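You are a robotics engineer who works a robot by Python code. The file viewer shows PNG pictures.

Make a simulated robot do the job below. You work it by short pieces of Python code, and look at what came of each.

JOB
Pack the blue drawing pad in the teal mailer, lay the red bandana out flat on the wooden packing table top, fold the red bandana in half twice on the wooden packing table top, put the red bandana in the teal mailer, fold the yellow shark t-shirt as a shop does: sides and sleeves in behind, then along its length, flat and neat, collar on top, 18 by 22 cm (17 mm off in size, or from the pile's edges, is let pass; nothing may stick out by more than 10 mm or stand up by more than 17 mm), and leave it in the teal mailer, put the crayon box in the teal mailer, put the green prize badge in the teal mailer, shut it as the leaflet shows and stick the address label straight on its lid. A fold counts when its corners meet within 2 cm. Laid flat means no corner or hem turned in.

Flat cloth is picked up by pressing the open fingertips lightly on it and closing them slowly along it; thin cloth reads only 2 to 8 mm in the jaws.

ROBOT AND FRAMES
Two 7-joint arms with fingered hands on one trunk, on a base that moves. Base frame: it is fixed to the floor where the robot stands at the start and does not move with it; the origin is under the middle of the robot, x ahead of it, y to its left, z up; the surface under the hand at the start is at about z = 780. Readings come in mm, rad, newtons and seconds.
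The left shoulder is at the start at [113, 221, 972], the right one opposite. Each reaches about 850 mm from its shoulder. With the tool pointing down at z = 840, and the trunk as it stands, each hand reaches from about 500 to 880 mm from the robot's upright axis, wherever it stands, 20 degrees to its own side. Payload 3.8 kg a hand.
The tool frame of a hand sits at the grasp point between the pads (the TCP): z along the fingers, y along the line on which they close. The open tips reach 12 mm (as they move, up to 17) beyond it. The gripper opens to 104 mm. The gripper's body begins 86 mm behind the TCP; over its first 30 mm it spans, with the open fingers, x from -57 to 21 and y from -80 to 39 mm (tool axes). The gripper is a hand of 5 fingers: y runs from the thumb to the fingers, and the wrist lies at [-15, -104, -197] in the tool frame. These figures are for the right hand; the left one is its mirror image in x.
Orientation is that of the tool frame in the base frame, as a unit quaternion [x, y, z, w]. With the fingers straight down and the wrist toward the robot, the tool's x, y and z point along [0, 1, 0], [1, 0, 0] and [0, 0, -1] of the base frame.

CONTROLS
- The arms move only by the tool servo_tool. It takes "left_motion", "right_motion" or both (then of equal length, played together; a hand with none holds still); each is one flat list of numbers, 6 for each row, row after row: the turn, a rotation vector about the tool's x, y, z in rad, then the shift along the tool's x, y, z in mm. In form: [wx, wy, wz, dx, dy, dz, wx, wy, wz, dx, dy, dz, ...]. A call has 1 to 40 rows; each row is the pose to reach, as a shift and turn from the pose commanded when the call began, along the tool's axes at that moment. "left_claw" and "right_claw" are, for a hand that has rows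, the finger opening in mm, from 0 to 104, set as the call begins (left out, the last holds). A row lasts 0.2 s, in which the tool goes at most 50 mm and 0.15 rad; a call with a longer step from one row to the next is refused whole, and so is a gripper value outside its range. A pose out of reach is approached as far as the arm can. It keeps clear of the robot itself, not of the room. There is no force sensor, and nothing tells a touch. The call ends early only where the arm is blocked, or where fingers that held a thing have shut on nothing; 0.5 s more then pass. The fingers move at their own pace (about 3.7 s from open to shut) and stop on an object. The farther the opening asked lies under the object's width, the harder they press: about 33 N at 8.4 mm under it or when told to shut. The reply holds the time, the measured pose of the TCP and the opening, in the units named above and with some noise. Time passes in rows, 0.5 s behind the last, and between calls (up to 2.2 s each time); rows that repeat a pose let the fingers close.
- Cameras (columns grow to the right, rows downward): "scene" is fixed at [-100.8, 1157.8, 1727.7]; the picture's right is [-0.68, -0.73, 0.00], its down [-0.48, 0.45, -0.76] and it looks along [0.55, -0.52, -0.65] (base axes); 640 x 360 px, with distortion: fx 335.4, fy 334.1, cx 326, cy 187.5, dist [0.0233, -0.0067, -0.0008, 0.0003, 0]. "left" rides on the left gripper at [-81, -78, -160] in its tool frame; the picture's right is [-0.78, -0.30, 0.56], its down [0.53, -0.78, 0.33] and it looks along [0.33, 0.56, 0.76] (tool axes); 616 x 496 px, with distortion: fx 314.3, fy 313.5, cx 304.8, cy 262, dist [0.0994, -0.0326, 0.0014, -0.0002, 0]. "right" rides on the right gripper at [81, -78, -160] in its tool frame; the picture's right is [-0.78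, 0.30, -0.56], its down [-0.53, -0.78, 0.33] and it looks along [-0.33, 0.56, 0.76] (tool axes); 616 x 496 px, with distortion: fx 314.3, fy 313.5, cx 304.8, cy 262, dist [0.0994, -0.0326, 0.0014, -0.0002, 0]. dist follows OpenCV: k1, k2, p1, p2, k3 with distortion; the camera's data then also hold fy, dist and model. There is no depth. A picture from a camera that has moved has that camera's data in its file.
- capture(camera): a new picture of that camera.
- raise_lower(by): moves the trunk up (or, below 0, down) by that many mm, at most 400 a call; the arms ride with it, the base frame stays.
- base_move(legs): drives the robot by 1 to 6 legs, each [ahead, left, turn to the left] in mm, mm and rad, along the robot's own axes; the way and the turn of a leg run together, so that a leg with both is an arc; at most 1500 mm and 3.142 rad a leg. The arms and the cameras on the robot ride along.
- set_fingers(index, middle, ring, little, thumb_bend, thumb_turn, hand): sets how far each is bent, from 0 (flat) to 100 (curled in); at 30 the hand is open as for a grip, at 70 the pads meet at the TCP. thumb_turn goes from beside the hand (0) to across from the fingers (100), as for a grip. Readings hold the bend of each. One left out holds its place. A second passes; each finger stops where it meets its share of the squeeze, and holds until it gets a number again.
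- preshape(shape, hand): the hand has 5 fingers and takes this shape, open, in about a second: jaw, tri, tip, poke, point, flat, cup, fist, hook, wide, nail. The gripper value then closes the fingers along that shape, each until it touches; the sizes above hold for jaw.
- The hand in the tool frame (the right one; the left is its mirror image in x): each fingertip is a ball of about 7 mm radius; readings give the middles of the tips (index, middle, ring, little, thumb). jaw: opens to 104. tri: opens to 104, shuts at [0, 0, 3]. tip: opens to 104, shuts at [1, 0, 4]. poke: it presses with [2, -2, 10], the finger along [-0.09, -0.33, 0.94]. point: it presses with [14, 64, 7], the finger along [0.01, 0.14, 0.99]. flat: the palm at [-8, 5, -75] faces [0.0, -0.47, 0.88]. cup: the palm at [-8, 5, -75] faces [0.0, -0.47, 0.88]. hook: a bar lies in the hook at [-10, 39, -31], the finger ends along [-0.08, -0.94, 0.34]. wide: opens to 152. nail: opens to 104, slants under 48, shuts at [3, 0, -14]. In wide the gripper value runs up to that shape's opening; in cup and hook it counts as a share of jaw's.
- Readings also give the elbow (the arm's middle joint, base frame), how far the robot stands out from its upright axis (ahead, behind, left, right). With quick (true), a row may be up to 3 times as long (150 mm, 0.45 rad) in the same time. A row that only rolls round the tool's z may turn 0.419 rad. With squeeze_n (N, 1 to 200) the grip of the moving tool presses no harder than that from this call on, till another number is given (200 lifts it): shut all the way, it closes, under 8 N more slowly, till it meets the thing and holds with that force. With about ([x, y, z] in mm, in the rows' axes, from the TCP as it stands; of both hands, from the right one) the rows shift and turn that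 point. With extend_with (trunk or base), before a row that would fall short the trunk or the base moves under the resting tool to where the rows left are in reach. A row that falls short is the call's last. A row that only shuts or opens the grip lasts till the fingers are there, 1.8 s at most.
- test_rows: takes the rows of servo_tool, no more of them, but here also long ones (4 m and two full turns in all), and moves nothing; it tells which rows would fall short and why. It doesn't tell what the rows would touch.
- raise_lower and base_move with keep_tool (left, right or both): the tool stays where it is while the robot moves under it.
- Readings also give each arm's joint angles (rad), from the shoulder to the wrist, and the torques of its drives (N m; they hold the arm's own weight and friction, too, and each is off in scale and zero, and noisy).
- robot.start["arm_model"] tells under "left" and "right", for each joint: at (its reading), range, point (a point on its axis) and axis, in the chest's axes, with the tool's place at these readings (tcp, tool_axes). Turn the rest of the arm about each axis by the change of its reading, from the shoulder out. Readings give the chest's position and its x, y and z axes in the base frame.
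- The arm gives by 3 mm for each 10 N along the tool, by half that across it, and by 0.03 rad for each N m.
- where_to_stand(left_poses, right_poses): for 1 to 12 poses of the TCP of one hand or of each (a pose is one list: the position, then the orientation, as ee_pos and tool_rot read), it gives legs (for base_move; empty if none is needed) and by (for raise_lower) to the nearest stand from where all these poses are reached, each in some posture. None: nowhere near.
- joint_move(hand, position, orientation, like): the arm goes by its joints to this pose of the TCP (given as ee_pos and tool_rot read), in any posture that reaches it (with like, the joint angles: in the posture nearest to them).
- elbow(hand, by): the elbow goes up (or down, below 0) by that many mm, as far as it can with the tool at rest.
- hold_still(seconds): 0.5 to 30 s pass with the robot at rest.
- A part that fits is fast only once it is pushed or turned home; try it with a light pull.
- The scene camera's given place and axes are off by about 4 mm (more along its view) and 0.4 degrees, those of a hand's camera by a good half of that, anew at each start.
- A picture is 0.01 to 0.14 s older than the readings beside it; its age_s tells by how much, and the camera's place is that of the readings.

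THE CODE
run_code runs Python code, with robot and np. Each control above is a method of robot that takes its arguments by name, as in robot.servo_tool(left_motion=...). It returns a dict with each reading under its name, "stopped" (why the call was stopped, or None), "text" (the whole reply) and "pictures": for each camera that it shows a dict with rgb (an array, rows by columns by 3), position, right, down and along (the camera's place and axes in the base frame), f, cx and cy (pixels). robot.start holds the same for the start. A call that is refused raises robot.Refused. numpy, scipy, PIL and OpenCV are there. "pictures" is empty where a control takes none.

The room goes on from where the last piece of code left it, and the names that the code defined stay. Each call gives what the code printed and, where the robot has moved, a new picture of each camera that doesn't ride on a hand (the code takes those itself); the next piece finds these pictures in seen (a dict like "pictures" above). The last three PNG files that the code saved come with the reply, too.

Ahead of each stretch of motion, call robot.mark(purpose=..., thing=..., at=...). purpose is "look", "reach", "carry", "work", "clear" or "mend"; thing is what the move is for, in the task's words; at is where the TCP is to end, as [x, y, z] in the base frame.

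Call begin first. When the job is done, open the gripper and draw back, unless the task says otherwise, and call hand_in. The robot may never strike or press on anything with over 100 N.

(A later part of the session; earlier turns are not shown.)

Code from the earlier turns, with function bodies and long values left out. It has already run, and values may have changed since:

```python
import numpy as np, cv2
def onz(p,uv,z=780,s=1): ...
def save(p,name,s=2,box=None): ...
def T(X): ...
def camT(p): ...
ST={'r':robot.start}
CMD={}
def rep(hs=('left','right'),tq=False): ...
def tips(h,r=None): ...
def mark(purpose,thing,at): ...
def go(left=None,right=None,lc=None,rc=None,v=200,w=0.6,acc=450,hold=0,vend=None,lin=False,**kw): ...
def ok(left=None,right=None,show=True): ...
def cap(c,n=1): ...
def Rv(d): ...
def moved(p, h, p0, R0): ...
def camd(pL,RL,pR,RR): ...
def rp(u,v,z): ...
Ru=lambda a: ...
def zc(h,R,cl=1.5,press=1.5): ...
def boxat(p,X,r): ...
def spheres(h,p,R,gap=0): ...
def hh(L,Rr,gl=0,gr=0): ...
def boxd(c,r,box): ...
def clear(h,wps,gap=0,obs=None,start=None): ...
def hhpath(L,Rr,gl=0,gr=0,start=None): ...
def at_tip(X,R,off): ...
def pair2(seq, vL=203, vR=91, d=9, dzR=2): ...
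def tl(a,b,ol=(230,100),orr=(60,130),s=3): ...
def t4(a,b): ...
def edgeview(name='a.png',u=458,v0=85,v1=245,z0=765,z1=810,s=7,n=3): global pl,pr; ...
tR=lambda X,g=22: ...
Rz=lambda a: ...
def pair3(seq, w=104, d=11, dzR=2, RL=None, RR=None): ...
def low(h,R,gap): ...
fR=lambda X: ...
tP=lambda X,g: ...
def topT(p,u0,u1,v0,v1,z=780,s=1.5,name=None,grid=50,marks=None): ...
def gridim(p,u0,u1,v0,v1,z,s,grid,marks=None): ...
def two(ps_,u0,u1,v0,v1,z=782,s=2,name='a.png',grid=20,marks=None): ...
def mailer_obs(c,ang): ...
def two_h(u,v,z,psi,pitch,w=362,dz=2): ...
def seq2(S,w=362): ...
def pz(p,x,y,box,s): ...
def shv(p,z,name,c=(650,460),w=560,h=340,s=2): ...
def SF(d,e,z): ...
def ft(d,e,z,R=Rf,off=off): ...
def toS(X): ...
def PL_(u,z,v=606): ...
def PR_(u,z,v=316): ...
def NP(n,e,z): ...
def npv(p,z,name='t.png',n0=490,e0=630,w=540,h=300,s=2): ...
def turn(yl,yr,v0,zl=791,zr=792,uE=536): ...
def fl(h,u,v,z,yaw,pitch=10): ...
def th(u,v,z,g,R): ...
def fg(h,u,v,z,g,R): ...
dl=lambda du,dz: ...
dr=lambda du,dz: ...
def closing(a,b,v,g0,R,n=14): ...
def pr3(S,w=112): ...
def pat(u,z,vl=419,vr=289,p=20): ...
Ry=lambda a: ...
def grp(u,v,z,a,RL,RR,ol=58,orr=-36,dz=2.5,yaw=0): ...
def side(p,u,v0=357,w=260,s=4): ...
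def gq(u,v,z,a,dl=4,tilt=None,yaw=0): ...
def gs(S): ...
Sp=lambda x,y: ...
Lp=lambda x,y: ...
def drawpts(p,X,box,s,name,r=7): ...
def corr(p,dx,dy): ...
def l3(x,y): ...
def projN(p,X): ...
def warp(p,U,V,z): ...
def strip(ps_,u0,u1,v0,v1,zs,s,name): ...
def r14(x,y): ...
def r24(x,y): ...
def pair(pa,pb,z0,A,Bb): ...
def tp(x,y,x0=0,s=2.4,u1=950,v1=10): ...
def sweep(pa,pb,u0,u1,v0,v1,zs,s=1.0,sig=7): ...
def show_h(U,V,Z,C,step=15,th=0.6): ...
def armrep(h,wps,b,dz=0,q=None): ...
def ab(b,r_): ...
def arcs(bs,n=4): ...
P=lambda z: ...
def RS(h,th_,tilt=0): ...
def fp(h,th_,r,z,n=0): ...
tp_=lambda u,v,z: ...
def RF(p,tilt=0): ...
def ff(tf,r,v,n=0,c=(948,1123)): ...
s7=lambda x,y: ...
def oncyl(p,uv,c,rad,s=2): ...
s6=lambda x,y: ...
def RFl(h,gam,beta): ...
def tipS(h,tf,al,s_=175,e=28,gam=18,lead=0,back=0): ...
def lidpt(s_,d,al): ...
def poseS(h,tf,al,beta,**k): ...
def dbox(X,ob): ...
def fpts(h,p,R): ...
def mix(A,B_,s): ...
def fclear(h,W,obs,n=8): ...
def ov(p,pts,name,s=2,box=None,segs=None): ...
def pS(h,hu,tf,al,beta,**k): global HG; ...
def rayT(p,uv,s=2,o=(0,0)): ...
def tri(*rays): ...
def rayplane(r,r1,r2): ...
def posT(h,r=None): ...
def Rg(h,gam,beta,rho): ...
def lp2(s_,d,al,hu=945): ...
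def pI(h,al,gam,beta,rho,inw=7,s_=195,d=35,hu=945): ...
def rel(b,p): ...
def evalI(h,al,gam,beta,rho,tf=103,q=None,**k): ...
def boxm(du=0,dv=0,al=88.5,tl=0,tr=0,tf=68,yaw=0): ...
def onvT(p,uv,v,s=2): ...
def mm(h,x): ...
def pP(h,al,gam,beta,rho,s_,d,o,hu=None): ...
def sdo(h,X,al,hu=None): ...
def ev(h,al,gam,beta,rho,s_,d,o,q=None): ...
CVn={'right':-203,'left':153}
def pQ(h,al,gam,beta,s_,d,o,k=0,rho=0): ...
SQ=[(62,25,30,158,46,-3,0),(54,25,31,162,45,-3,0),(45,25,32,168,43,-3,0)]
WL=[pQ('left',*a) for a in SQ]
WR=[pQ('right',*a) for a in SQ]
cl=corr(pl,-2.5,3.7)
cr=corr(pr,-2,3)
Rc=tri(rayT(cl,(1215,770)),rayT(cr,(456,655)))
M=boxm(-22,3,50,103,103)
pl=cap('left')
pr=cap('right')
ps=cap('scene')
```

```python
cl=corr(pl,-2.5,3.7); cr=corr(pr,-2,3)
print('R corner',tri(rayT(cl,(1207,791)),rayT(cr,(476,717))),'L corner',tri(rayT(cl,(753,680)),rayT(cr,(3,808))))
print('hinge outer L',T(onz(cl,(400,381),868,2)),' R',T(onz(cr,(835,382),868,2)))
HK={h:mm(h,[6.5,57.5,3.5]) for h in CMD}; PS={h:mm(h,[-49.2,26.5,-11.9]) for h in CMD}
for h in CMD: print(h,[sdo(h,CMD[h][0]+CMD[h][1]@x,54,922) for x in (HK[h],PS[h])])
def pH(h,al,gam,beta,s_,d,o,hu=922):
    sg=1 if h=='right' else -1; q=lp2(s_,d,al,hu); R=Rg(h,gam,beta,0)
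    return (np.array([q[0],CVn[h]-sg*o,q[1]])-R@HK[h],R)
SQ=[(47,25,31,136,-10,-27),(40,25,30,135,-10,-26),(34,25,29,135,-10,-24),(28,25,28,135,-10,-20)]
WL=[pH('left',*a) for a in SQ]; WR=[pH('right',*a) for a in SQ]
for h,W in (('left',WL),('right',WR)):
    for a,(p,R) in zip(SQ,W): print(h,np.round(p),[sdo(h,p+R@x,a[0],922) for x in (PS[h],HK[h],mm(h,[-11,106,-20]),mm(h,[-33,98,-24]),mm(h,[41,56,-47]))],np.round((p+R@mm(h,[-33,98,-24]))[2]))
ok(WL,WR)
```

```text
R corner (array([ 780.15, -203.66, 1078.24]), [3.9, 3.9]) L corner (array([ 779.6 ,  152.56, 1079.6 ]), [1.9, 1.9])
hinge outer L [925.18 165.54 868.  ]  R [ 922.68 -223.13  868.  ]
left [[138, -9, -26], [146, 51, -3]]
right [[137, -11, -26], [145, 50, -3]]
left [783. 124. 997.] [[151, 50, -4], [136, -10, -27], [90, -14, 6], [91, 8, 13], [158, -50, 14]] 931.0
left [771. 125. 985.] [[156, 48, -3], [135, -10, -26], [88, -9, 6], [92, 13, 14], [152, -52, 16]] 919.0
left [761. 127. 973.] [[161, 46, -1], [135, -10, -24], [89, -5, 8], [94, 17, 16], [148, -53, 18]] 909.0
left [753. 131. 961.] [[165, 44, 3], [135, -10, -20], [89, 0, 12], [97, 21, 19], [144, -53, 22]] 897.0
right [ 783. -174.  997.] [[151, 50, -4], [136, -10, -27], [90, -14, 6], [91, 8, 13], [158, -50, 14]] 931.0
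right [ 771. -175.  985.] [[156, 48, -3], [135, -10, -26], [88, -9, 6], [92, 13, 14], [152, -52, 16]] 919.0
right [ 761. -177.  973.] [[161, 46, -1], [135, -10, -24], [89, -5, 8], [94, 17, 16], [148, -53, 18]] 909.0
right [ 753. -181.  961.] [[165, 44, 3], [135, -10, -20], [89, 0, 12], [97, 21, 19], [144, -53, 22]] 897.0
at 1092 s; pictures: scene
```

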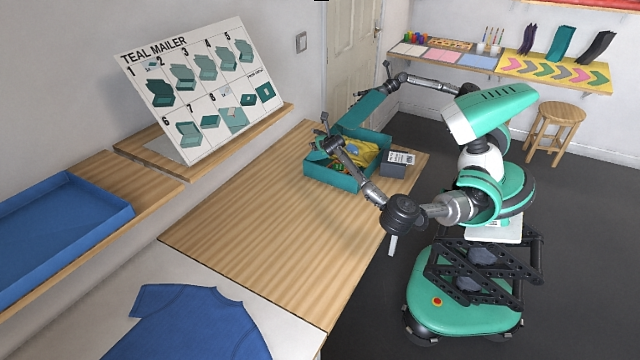

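```python
SQ=[(47,25,32,135,-10,-27),(40,25,31,132,-10,-27),(34,25,29,130,-10,-25),(28,25,28,128,-10,-21)]
WL=[pH('left',*a) for a in SQ]; WR=[pH('right',*a) for a in SQ]
mark('work','teal mailer',WR[-1][0])
go(WL,WR,v=35,w=0.4)
rep(tq=True)
print(tips('left'),tips('right'))
pl=cap('left'); pr=cap('right'); ps=cap('scene'); save(ps,'s.png',8,(285,60,425,200)); save(pl,'l.png',2); save(pr,'r.png',2)
```

```text
t=1094.8 stop=None base [140.82 -14.29] 3.8 chest z 984.2
  left [758.   130.31 959.  ] err [-0.82  0.11  1.41] ypr [ 64.16 -60.23 -61.86] dR 0.4 gap 47.0 elbow [ 365.58  471.26 1012.1 ]
     q [2.28, 1.15, -1.78, 1.81, 2.25, -0.59, 1.19] tq [12.69, -4.42, 7.87, -0.58, 0.34, 0.78, 0.02] bend [33.0, 0.0, 0.0, 57.0, 34.0, 6.0]
  right [ 759.35 -181.88  959.6 ] err [ 0.53 -1.68  2.01] ypr [-64.03 -59.98  62.32] dR 0.6 gap 44.8 elbow [ 361.98 -510.31  990.9 ]
     q [2.3, 1.4, -1.76, 1.89, 2.2, -0.66, 1.19] tq [7.59, -4.44, 7.33, 1.96, 0.66, 0.19, 0.05] bend [31.0, 0.0, 0.0, 62.0, 73.0, 6.0]
[[809.26 131.44 941.5 ]
 [848.1  162.98 910.54]
 [832.71 171.72 896.28]
 [757.18 156.08 906.66]
 [825.93 174.28 983.84]] [[ 814.79 -182.67  942.33]
 [ 852.13 -216.13  912.09]
 [ 834.31 -222.91  896.87]
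 [ 750.22 -206.2   907.84]
 [ 826.99 -226.07  982.91]]
at 1095 s; pictures: scene, s.png, l.png, r.png
```

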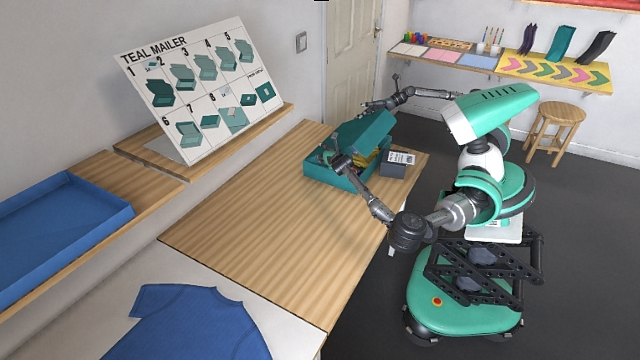

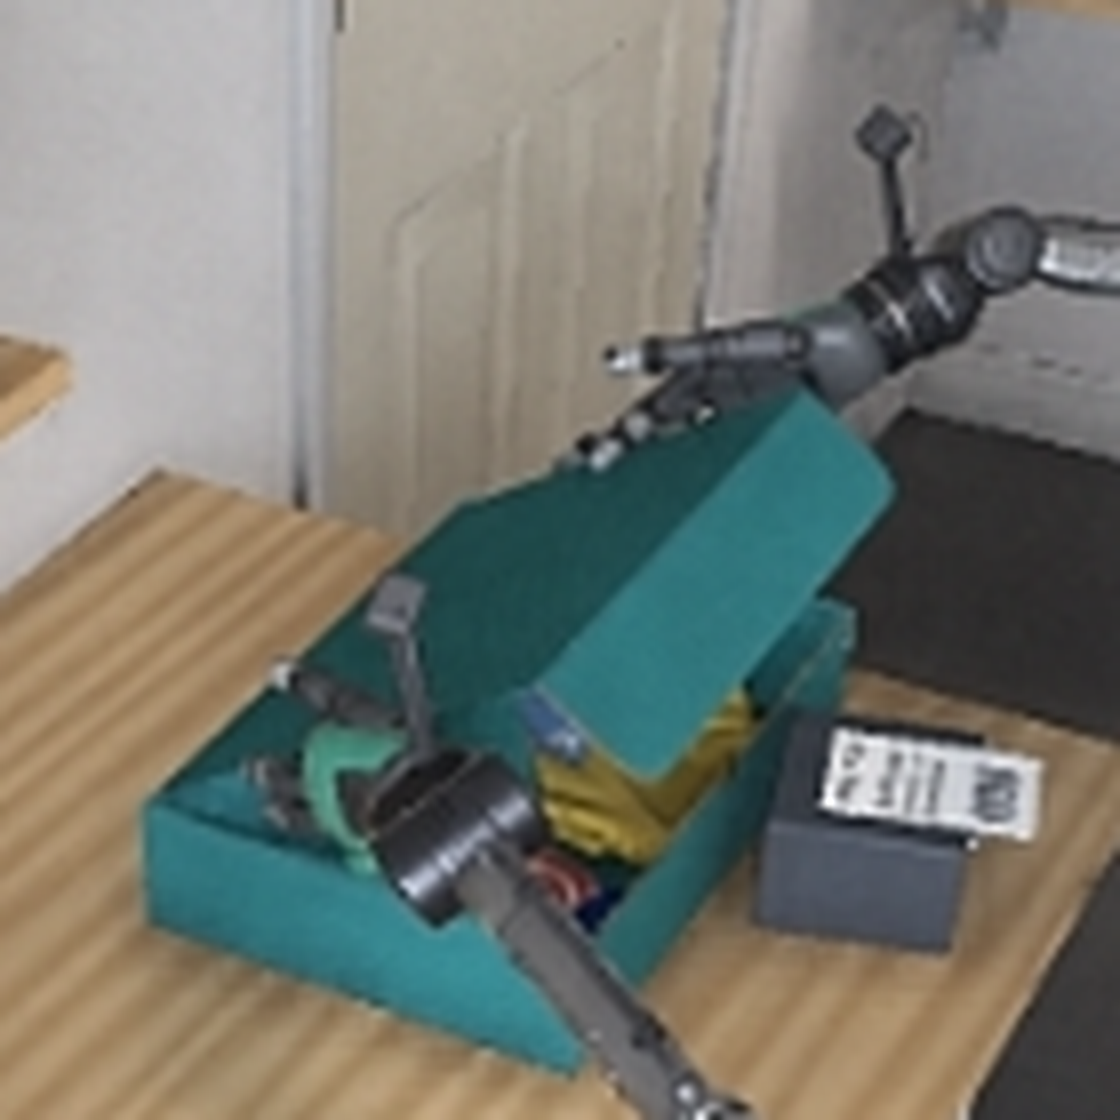

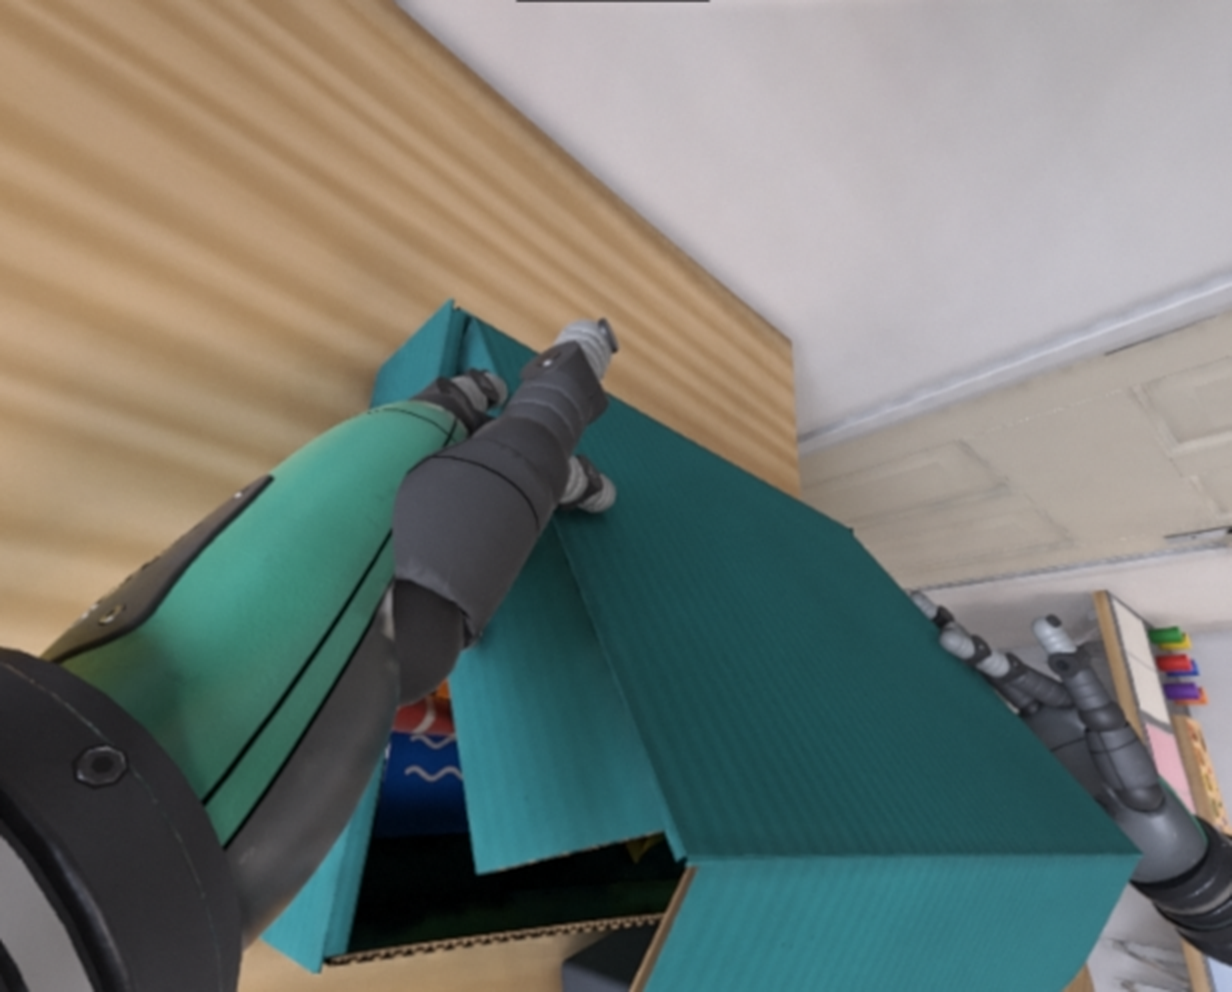

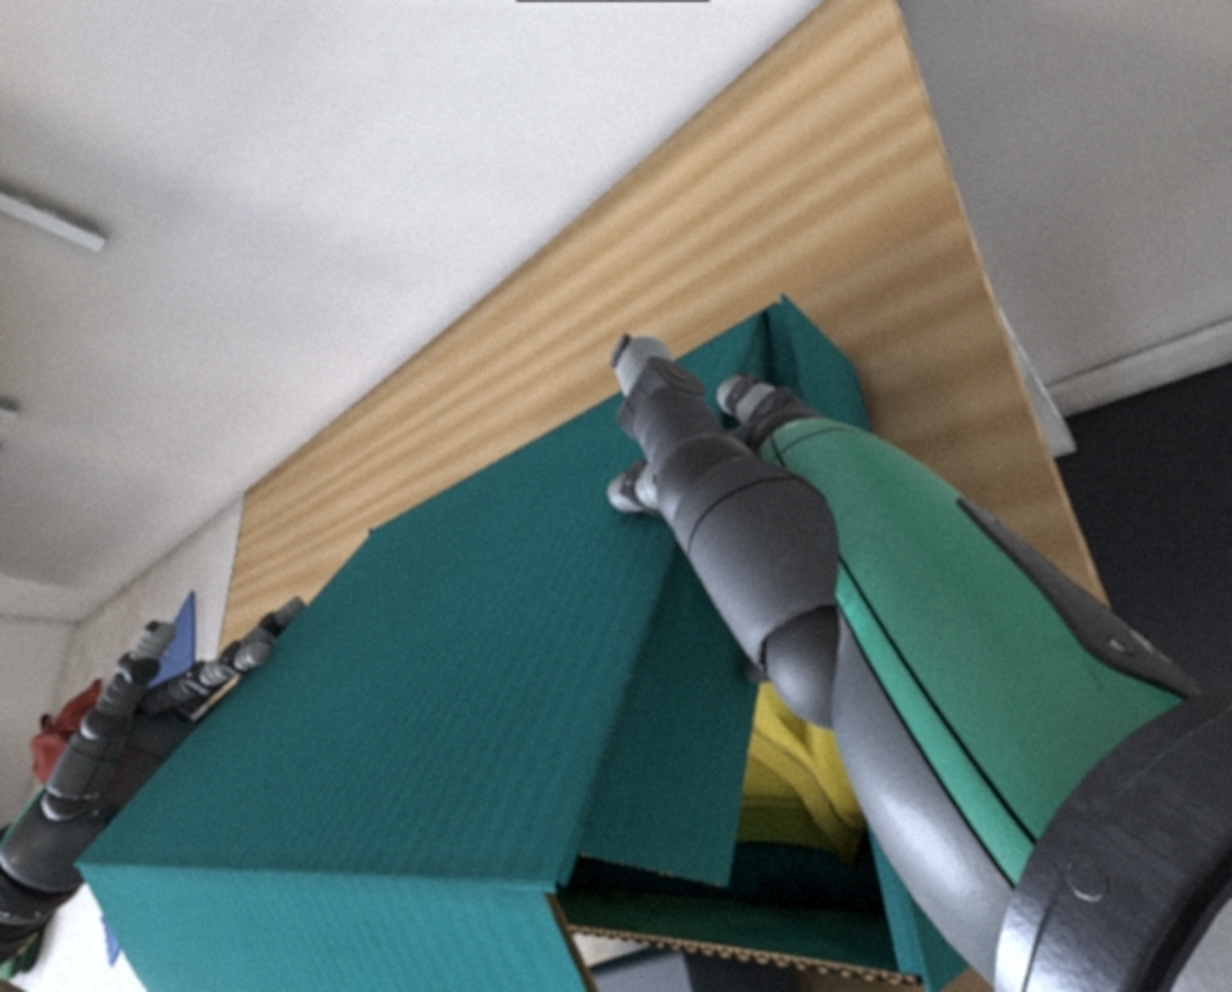

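```python
cl=corr(pl,-2.5,3.7); cr=corr(pr,-2,3)
print('R corner',tri(rayT(cl,(1139,855)),rayT(cr,(560,889))),'L corner',tri(rayT(cl,(686,860)),rayT(cr,(77,863))))
print('hinge outer L',tri(rayT(cl,(453,300)),rayT(cr,(371,531))),' R',tri(rayT(cl,(852,528)),rayT(cr,(784,295))))
print('front L outer',T(onz(cl,(319,972),868,2)),'front wall',T(onz(cl,(330,962),867,2)),T(onz(cl,(660,920),867,2)),T(onz(cr,(575,932),867,2)),T(onz(cr,(915,980),867,2)))
print('flap free corner L',onvT(cl,(476,873),143),' R',onvT(cr,(729,886),-195))
M=boxm(-24,3,31,95,95)
ov(ps,M,'s.png',8,(285,60,425,200)); save(pl,'l.png',6,(170,130,330,290)); save(pr,'r.png',6,(300,130,460,290))
```

```text
R corner (array([ 706.02, -206.3 , 1001.75]), [2.8, 2.8]) L corner (array([ 706.87,  151.65, 1002.53]), [2.3, 2.3])
hinge outer L (array([932.93, 161.46, 857.45]), [1.2, 1.2])  R (array([ 933.44, -220.46,  858.28]), [2.5, 2.5])
front L outer [661.49 164.47 868.  ] front wall [663.42 161.31 867.  ] [664.52  12.32 867.  ] [664.67 -72.17 867.  ] [ 663.58 -216.36  867.  ]
flap free corner L [691.37 143.   913.29]  R [ 693.63 -195.    926.92]
at 1095 s; pictures: s.png, l.png, r.png
```

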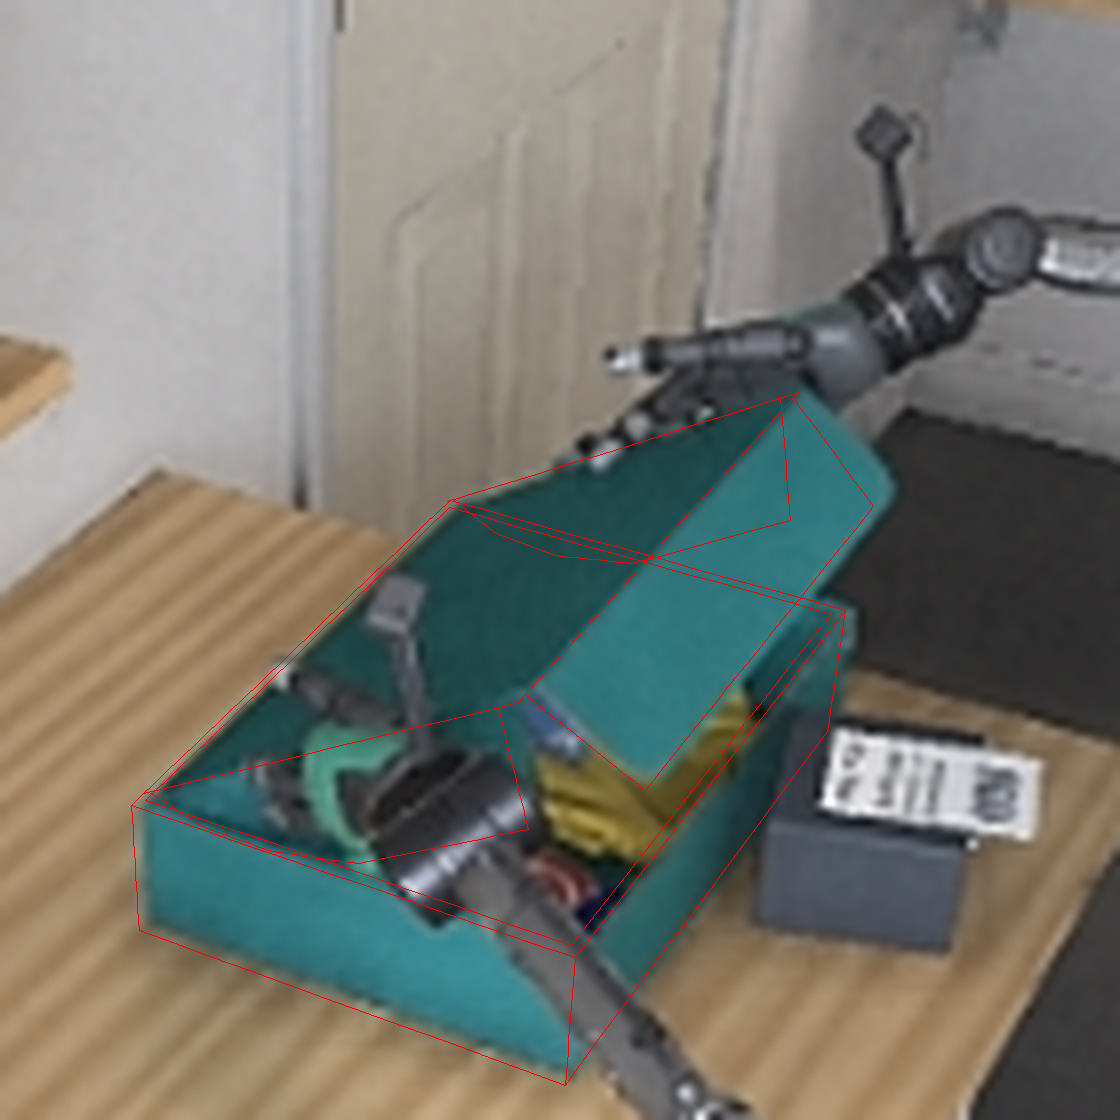

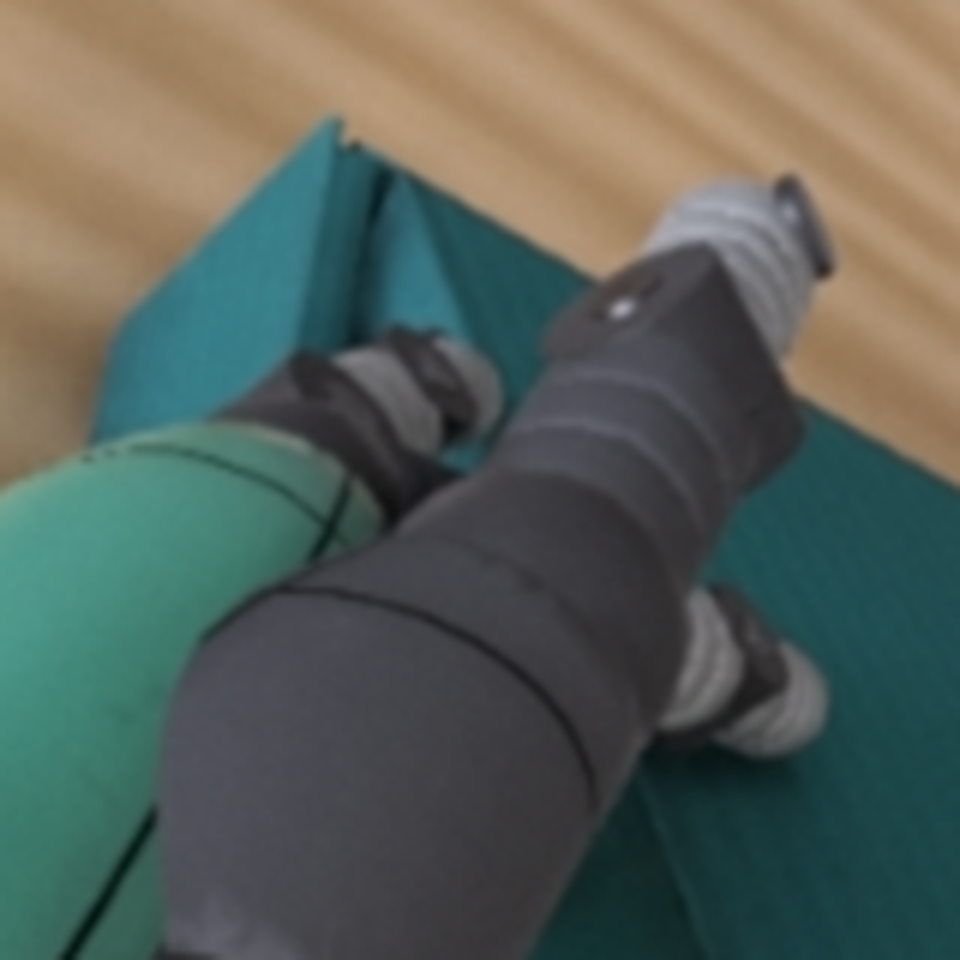

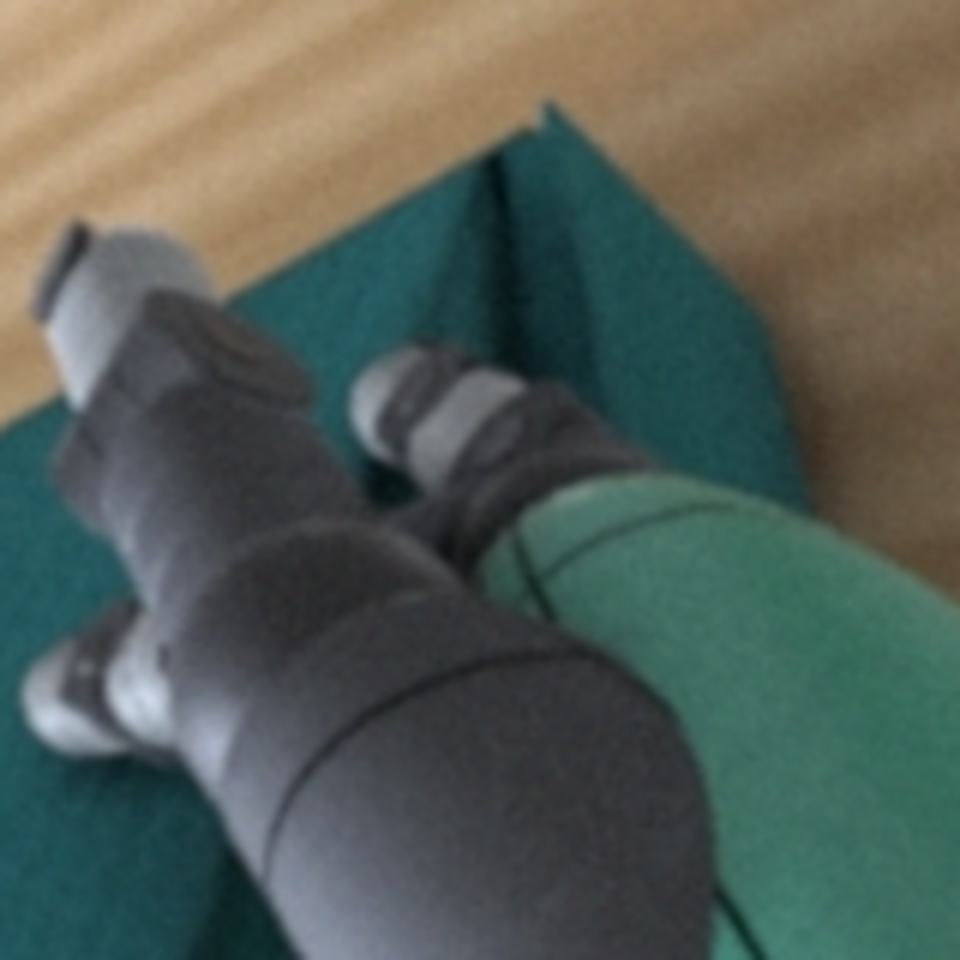

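```python
def vh(c,bot,top,z0,s=2,o=(0,0)):
    O,d=rayT(c,bot,s,o); Bm=O+d*(z0-O[2])/d[2]
    O,d=rayT(c,top,s,o); t=((Bm[:2]-O[:2])@d[:2])/(d[:2]@d[:2]); X=O+t*d
    return np.round(Bm,1),np.round(X,1)
print(vh(cl,(124,320),(338,118),779,6,(170,130)))
print(vh(cr,(752,305),(548,102),782,6,(300,130)))
print(vh(cl,(264,940),(319,972),779))
print(vh(ps,(148,920),(142,806),780,8,(285,60)), vh(ps,(572,1078),(582,962),780,8,(285,60)))
print(camT(cl)['position'],camT(cr)['position'])
```

```text
(array([930.9, 163.2, 779. ]), array([930.7, 162.6, 858.5]))
(array([ 930.9, -221.3,  782. ]), array([ 930.7, -220.8,  859.1]))
(array([653.8, 152. , 779. ]), array([654.3, 151.7, 837.9]))
(array([925.2, 151.9, 780. ]), array([924.9, 151.7, 859.8])) (array([659. , 155.5, 780. ]), array([658.7, 155.4, 859.7]))
[ 716.39  262.01 1098.35] [ 719.82 -309.35 1099.56]
at 1095 s; pictures: none, as the robot has not moved
```

```python
HN=np.array([928.,860.])
def rotH(X,da,ds=0):
    a=np.radians(da); d=np.array([X[0],X[2]])-HN; c,s=np.cos(a),np.sin(a)
    e=np.array([c*d[0]-s*d[1],s*d[0]+c*d[1]]); e*=(np.linalg.norm(e)+ds)/np.linalg.norm(e)
    return np.array([HN[0]+e[0],X[1],HN[1]+e[1]])
W={}
for h in CMD:
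    sg=1 if h=='right' else -1; X=CMD[h][0]+CMD[h][1]@HK[h]; W[h]=[]
    for da,be,do in ((4.5,27,1),(9,26,4)):
        R=Rg(h,25,be,0); W[h].append((rotH(X,da)-[0,sg*do,0]-R@HK[h],R))
    p,R=W[h][-1]; print(h,np.round(p+R@HK[h]),np.round(p+R@PS[h]),np.round(p+R@mm(h,[-33,98,-24])))
ok(W['left'],W['right'])
mark('work','teal mailer',W['right'][-1][0])
go(W['left'],W['right'],v=30,w=0.4)
rep(tq=True)
pl=cap('left'); pr=cap('right'); ps=cap('scene'); save(ps,'s.png',8,(285,60,425,200)); save(pl,'l.png',2); save(pr,'r.png',2)
```

```text
left [803. 136. 920.] [752. 158. 885.] [824. 175. 875.]
right [ 803. -186.  920.] [ 752. -208.  885.] [ 824. -225.  875.]
t=1096.3 stop=None base [140.82 -14.29] 3.8 chest z 984.2
  left [746.53 134.81 938.4 ] err [-0.79  0.35  1.39] ypr [ 64.77 -60.98 -63.64] dR 0.4 gap 46.9 elbow [352.02 478.74 998.9 ]
     q [2.22, 1.21, -1.77, 1.88, 2.25, -0.53, 1.13] tq [12.84, -4.03, 7.89, -0.26, 0.33, 0.76, 0.0] bend [33.0, 0.0, 0.0, 58.0, 34.0, 6.0]
  right [ 747.41 -185.1   937.8 ] err [ 0.08 -0.64  0.79] ypr [-63.98 -60.13  64.24] dR 0.5 gap 44.4 elbow [ 346.56 -515.89  981.  ]
     q [2.24, 1.47, -1.78, 1.96, 2.22, -0.59, 1.1] tq [7.62, -2.51, 7.8, 1.36, 0.38, 0.31, -0.06] bend [32.0, 0.0, 0.0, 52.0, 73.0, 6.0]
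at 1096 s; pictures: scene, s.png, l.png, r.png
```

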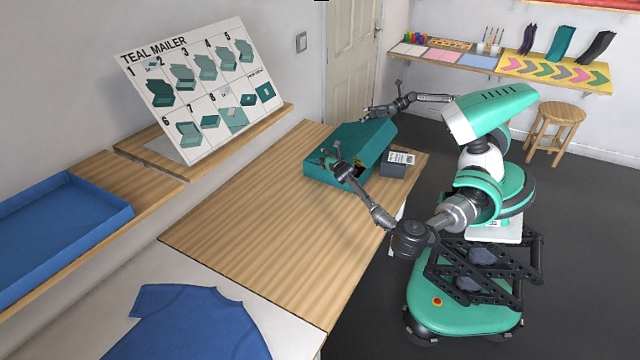

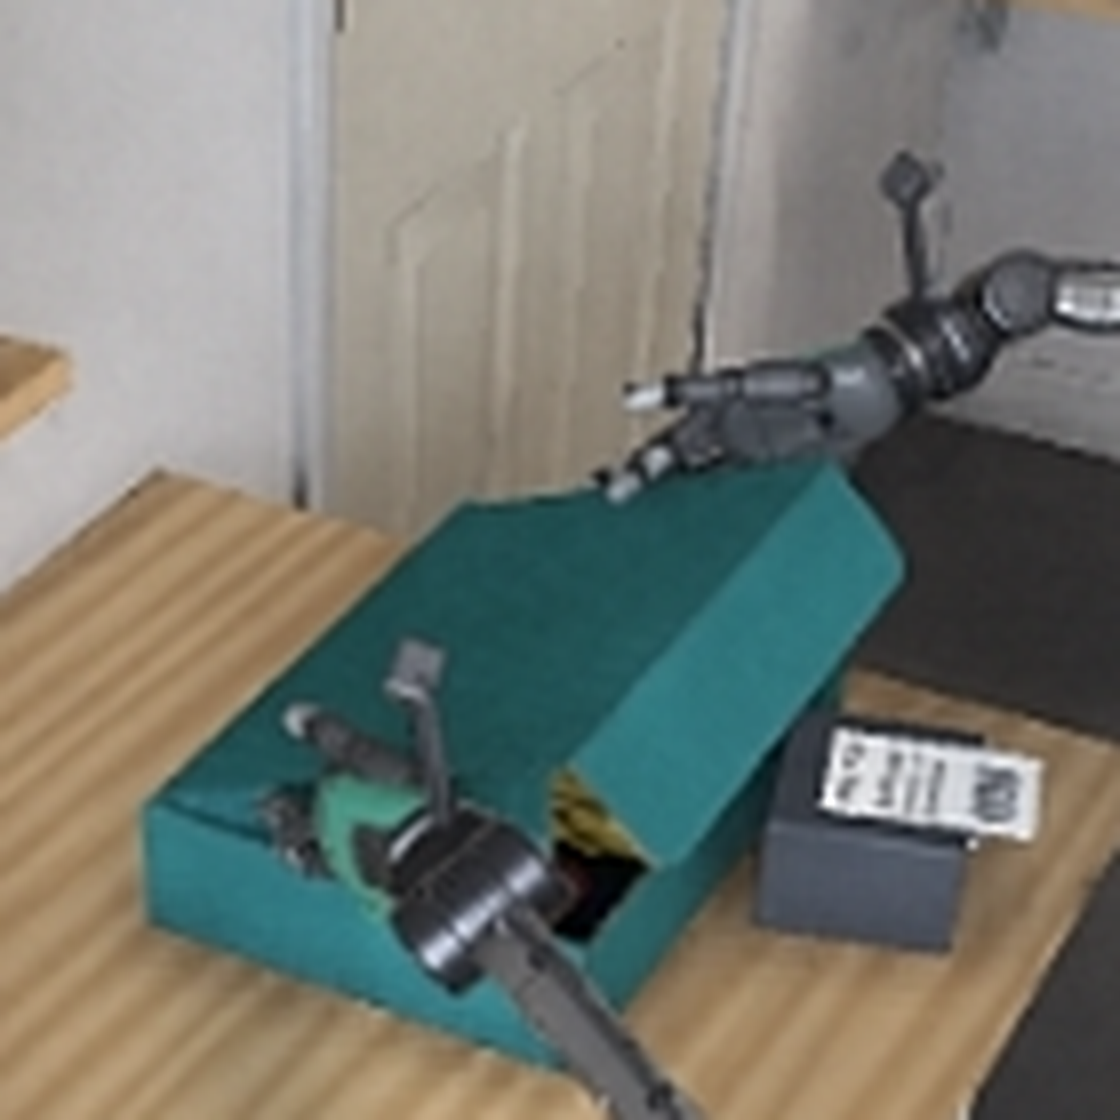

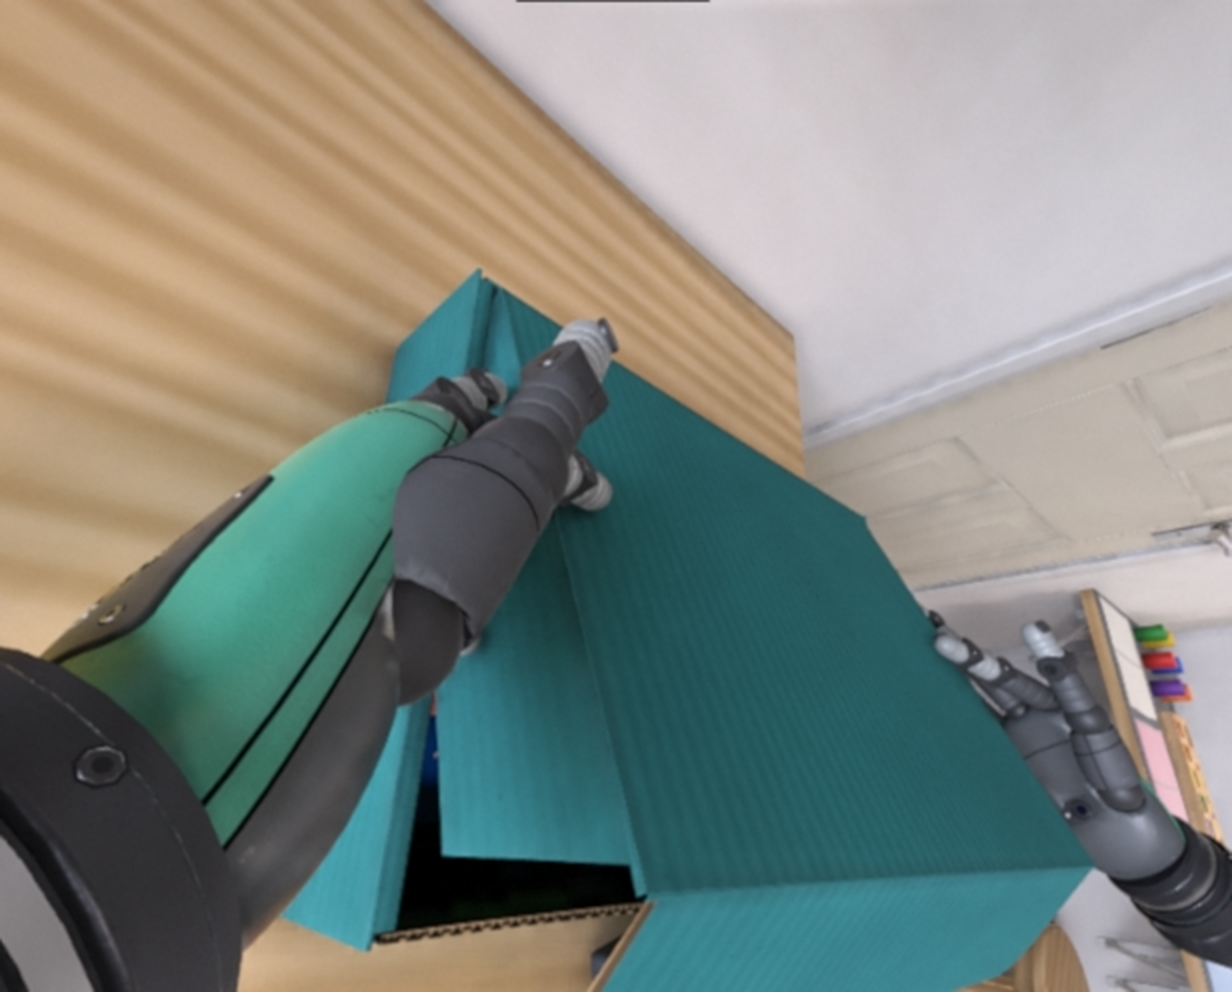

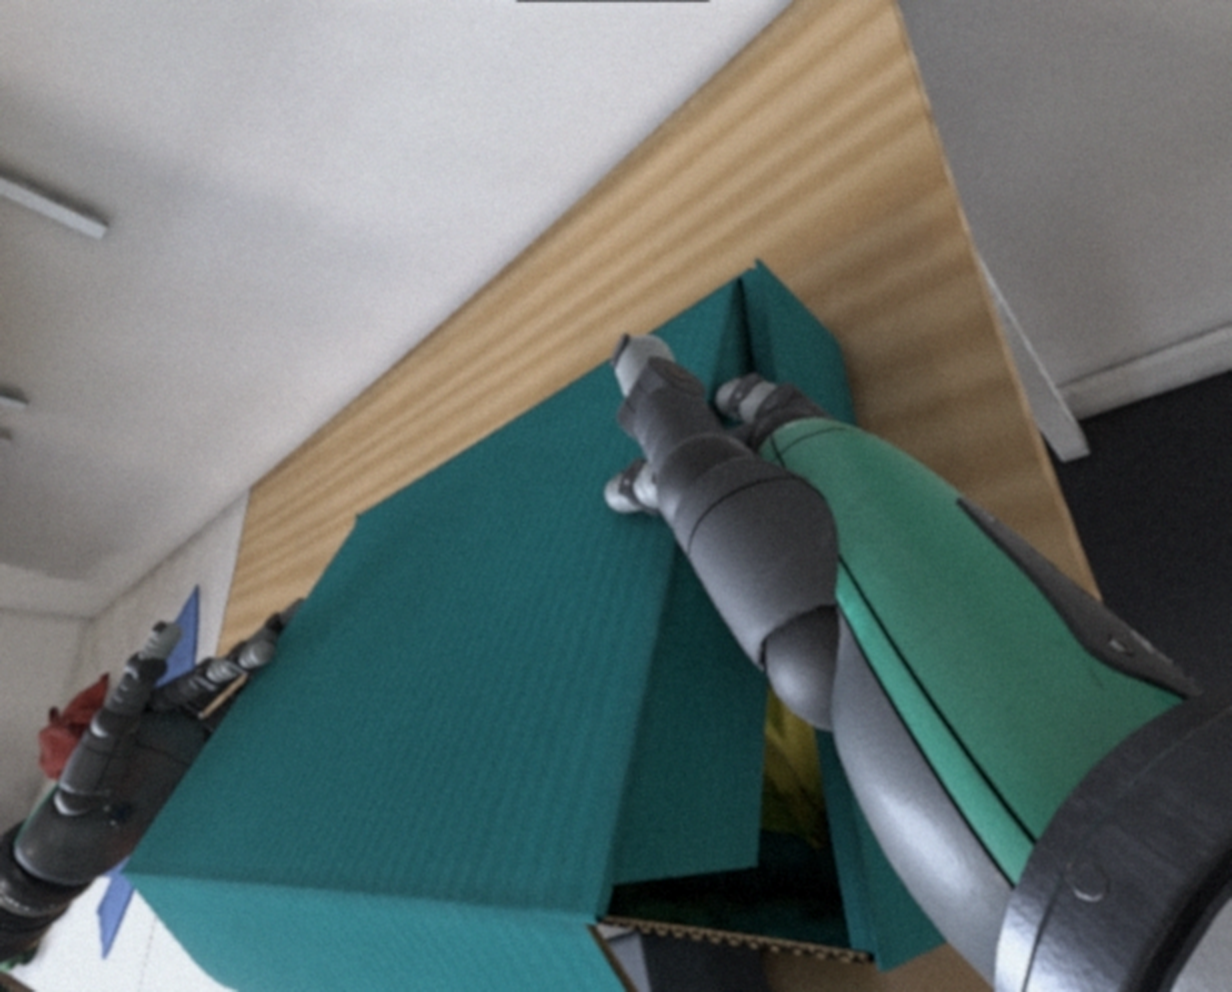

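```python
pL,RL=CMD['left']; pR,RR=CMD['right']
WL=[(pL+[1,14,4],RL),(pL+[-5,50,35],RL)]; WR=[(pR+[1,-3,3],RR),(pR+[3,-5,7],RR)]
ok(WL,WR)
mark('clear','teal mailer',WL[-1][0])
go(WL,WR,v=60,w=0.4)
rep(tq=True)
pl=cap('left'); pr=cap('right'); ps=cap('scene'); save(ps,'s.png',8,(285,60,425,200)); save(pl,'l.png',2); save(pr,'r.png',2)
```

```text
t=1098.0 stop=None base [140.82 -14.29] 3.8 chest z 984.2
  left [741.41 183.89 973.4 ] err [-0.91 -0.57  1.39] ypr [ 65.03 -61.2  -63.87] dR 0.2 gap 48.0 elbow [330.94 487.35 996.1 ]
     q [2.22, 1.29, -1.68, 1.81, 2.34, -0.69, 1.05] tq [11.86, -3.64, 8.06, -1.07, 0.32, 0.87, -0.14] bend [36.0, 0.0, 0.0, 58.0, 34.0, 7.0]
  right [ 749.37 -190.45  944.4 ] err [-0.95 -0.99  0.39] ypr [-64.29 -60.44  64.06] dR 0.3 gap 45.9 elbow [ 346.65 -515.92  982.1 ]
     q [2.25, 1.46, -1.76, 1.94, 2.24, -0.62, 1.1] tq [8.07, -3.1, 8.25, 0.72, 0.34, 0.92, -0.05] bend [33.0, 0.0, 0.0, 52.0, 73.0, 6.0]
at 1098 s; pictures: scene, s.png, l.png, r.png
```

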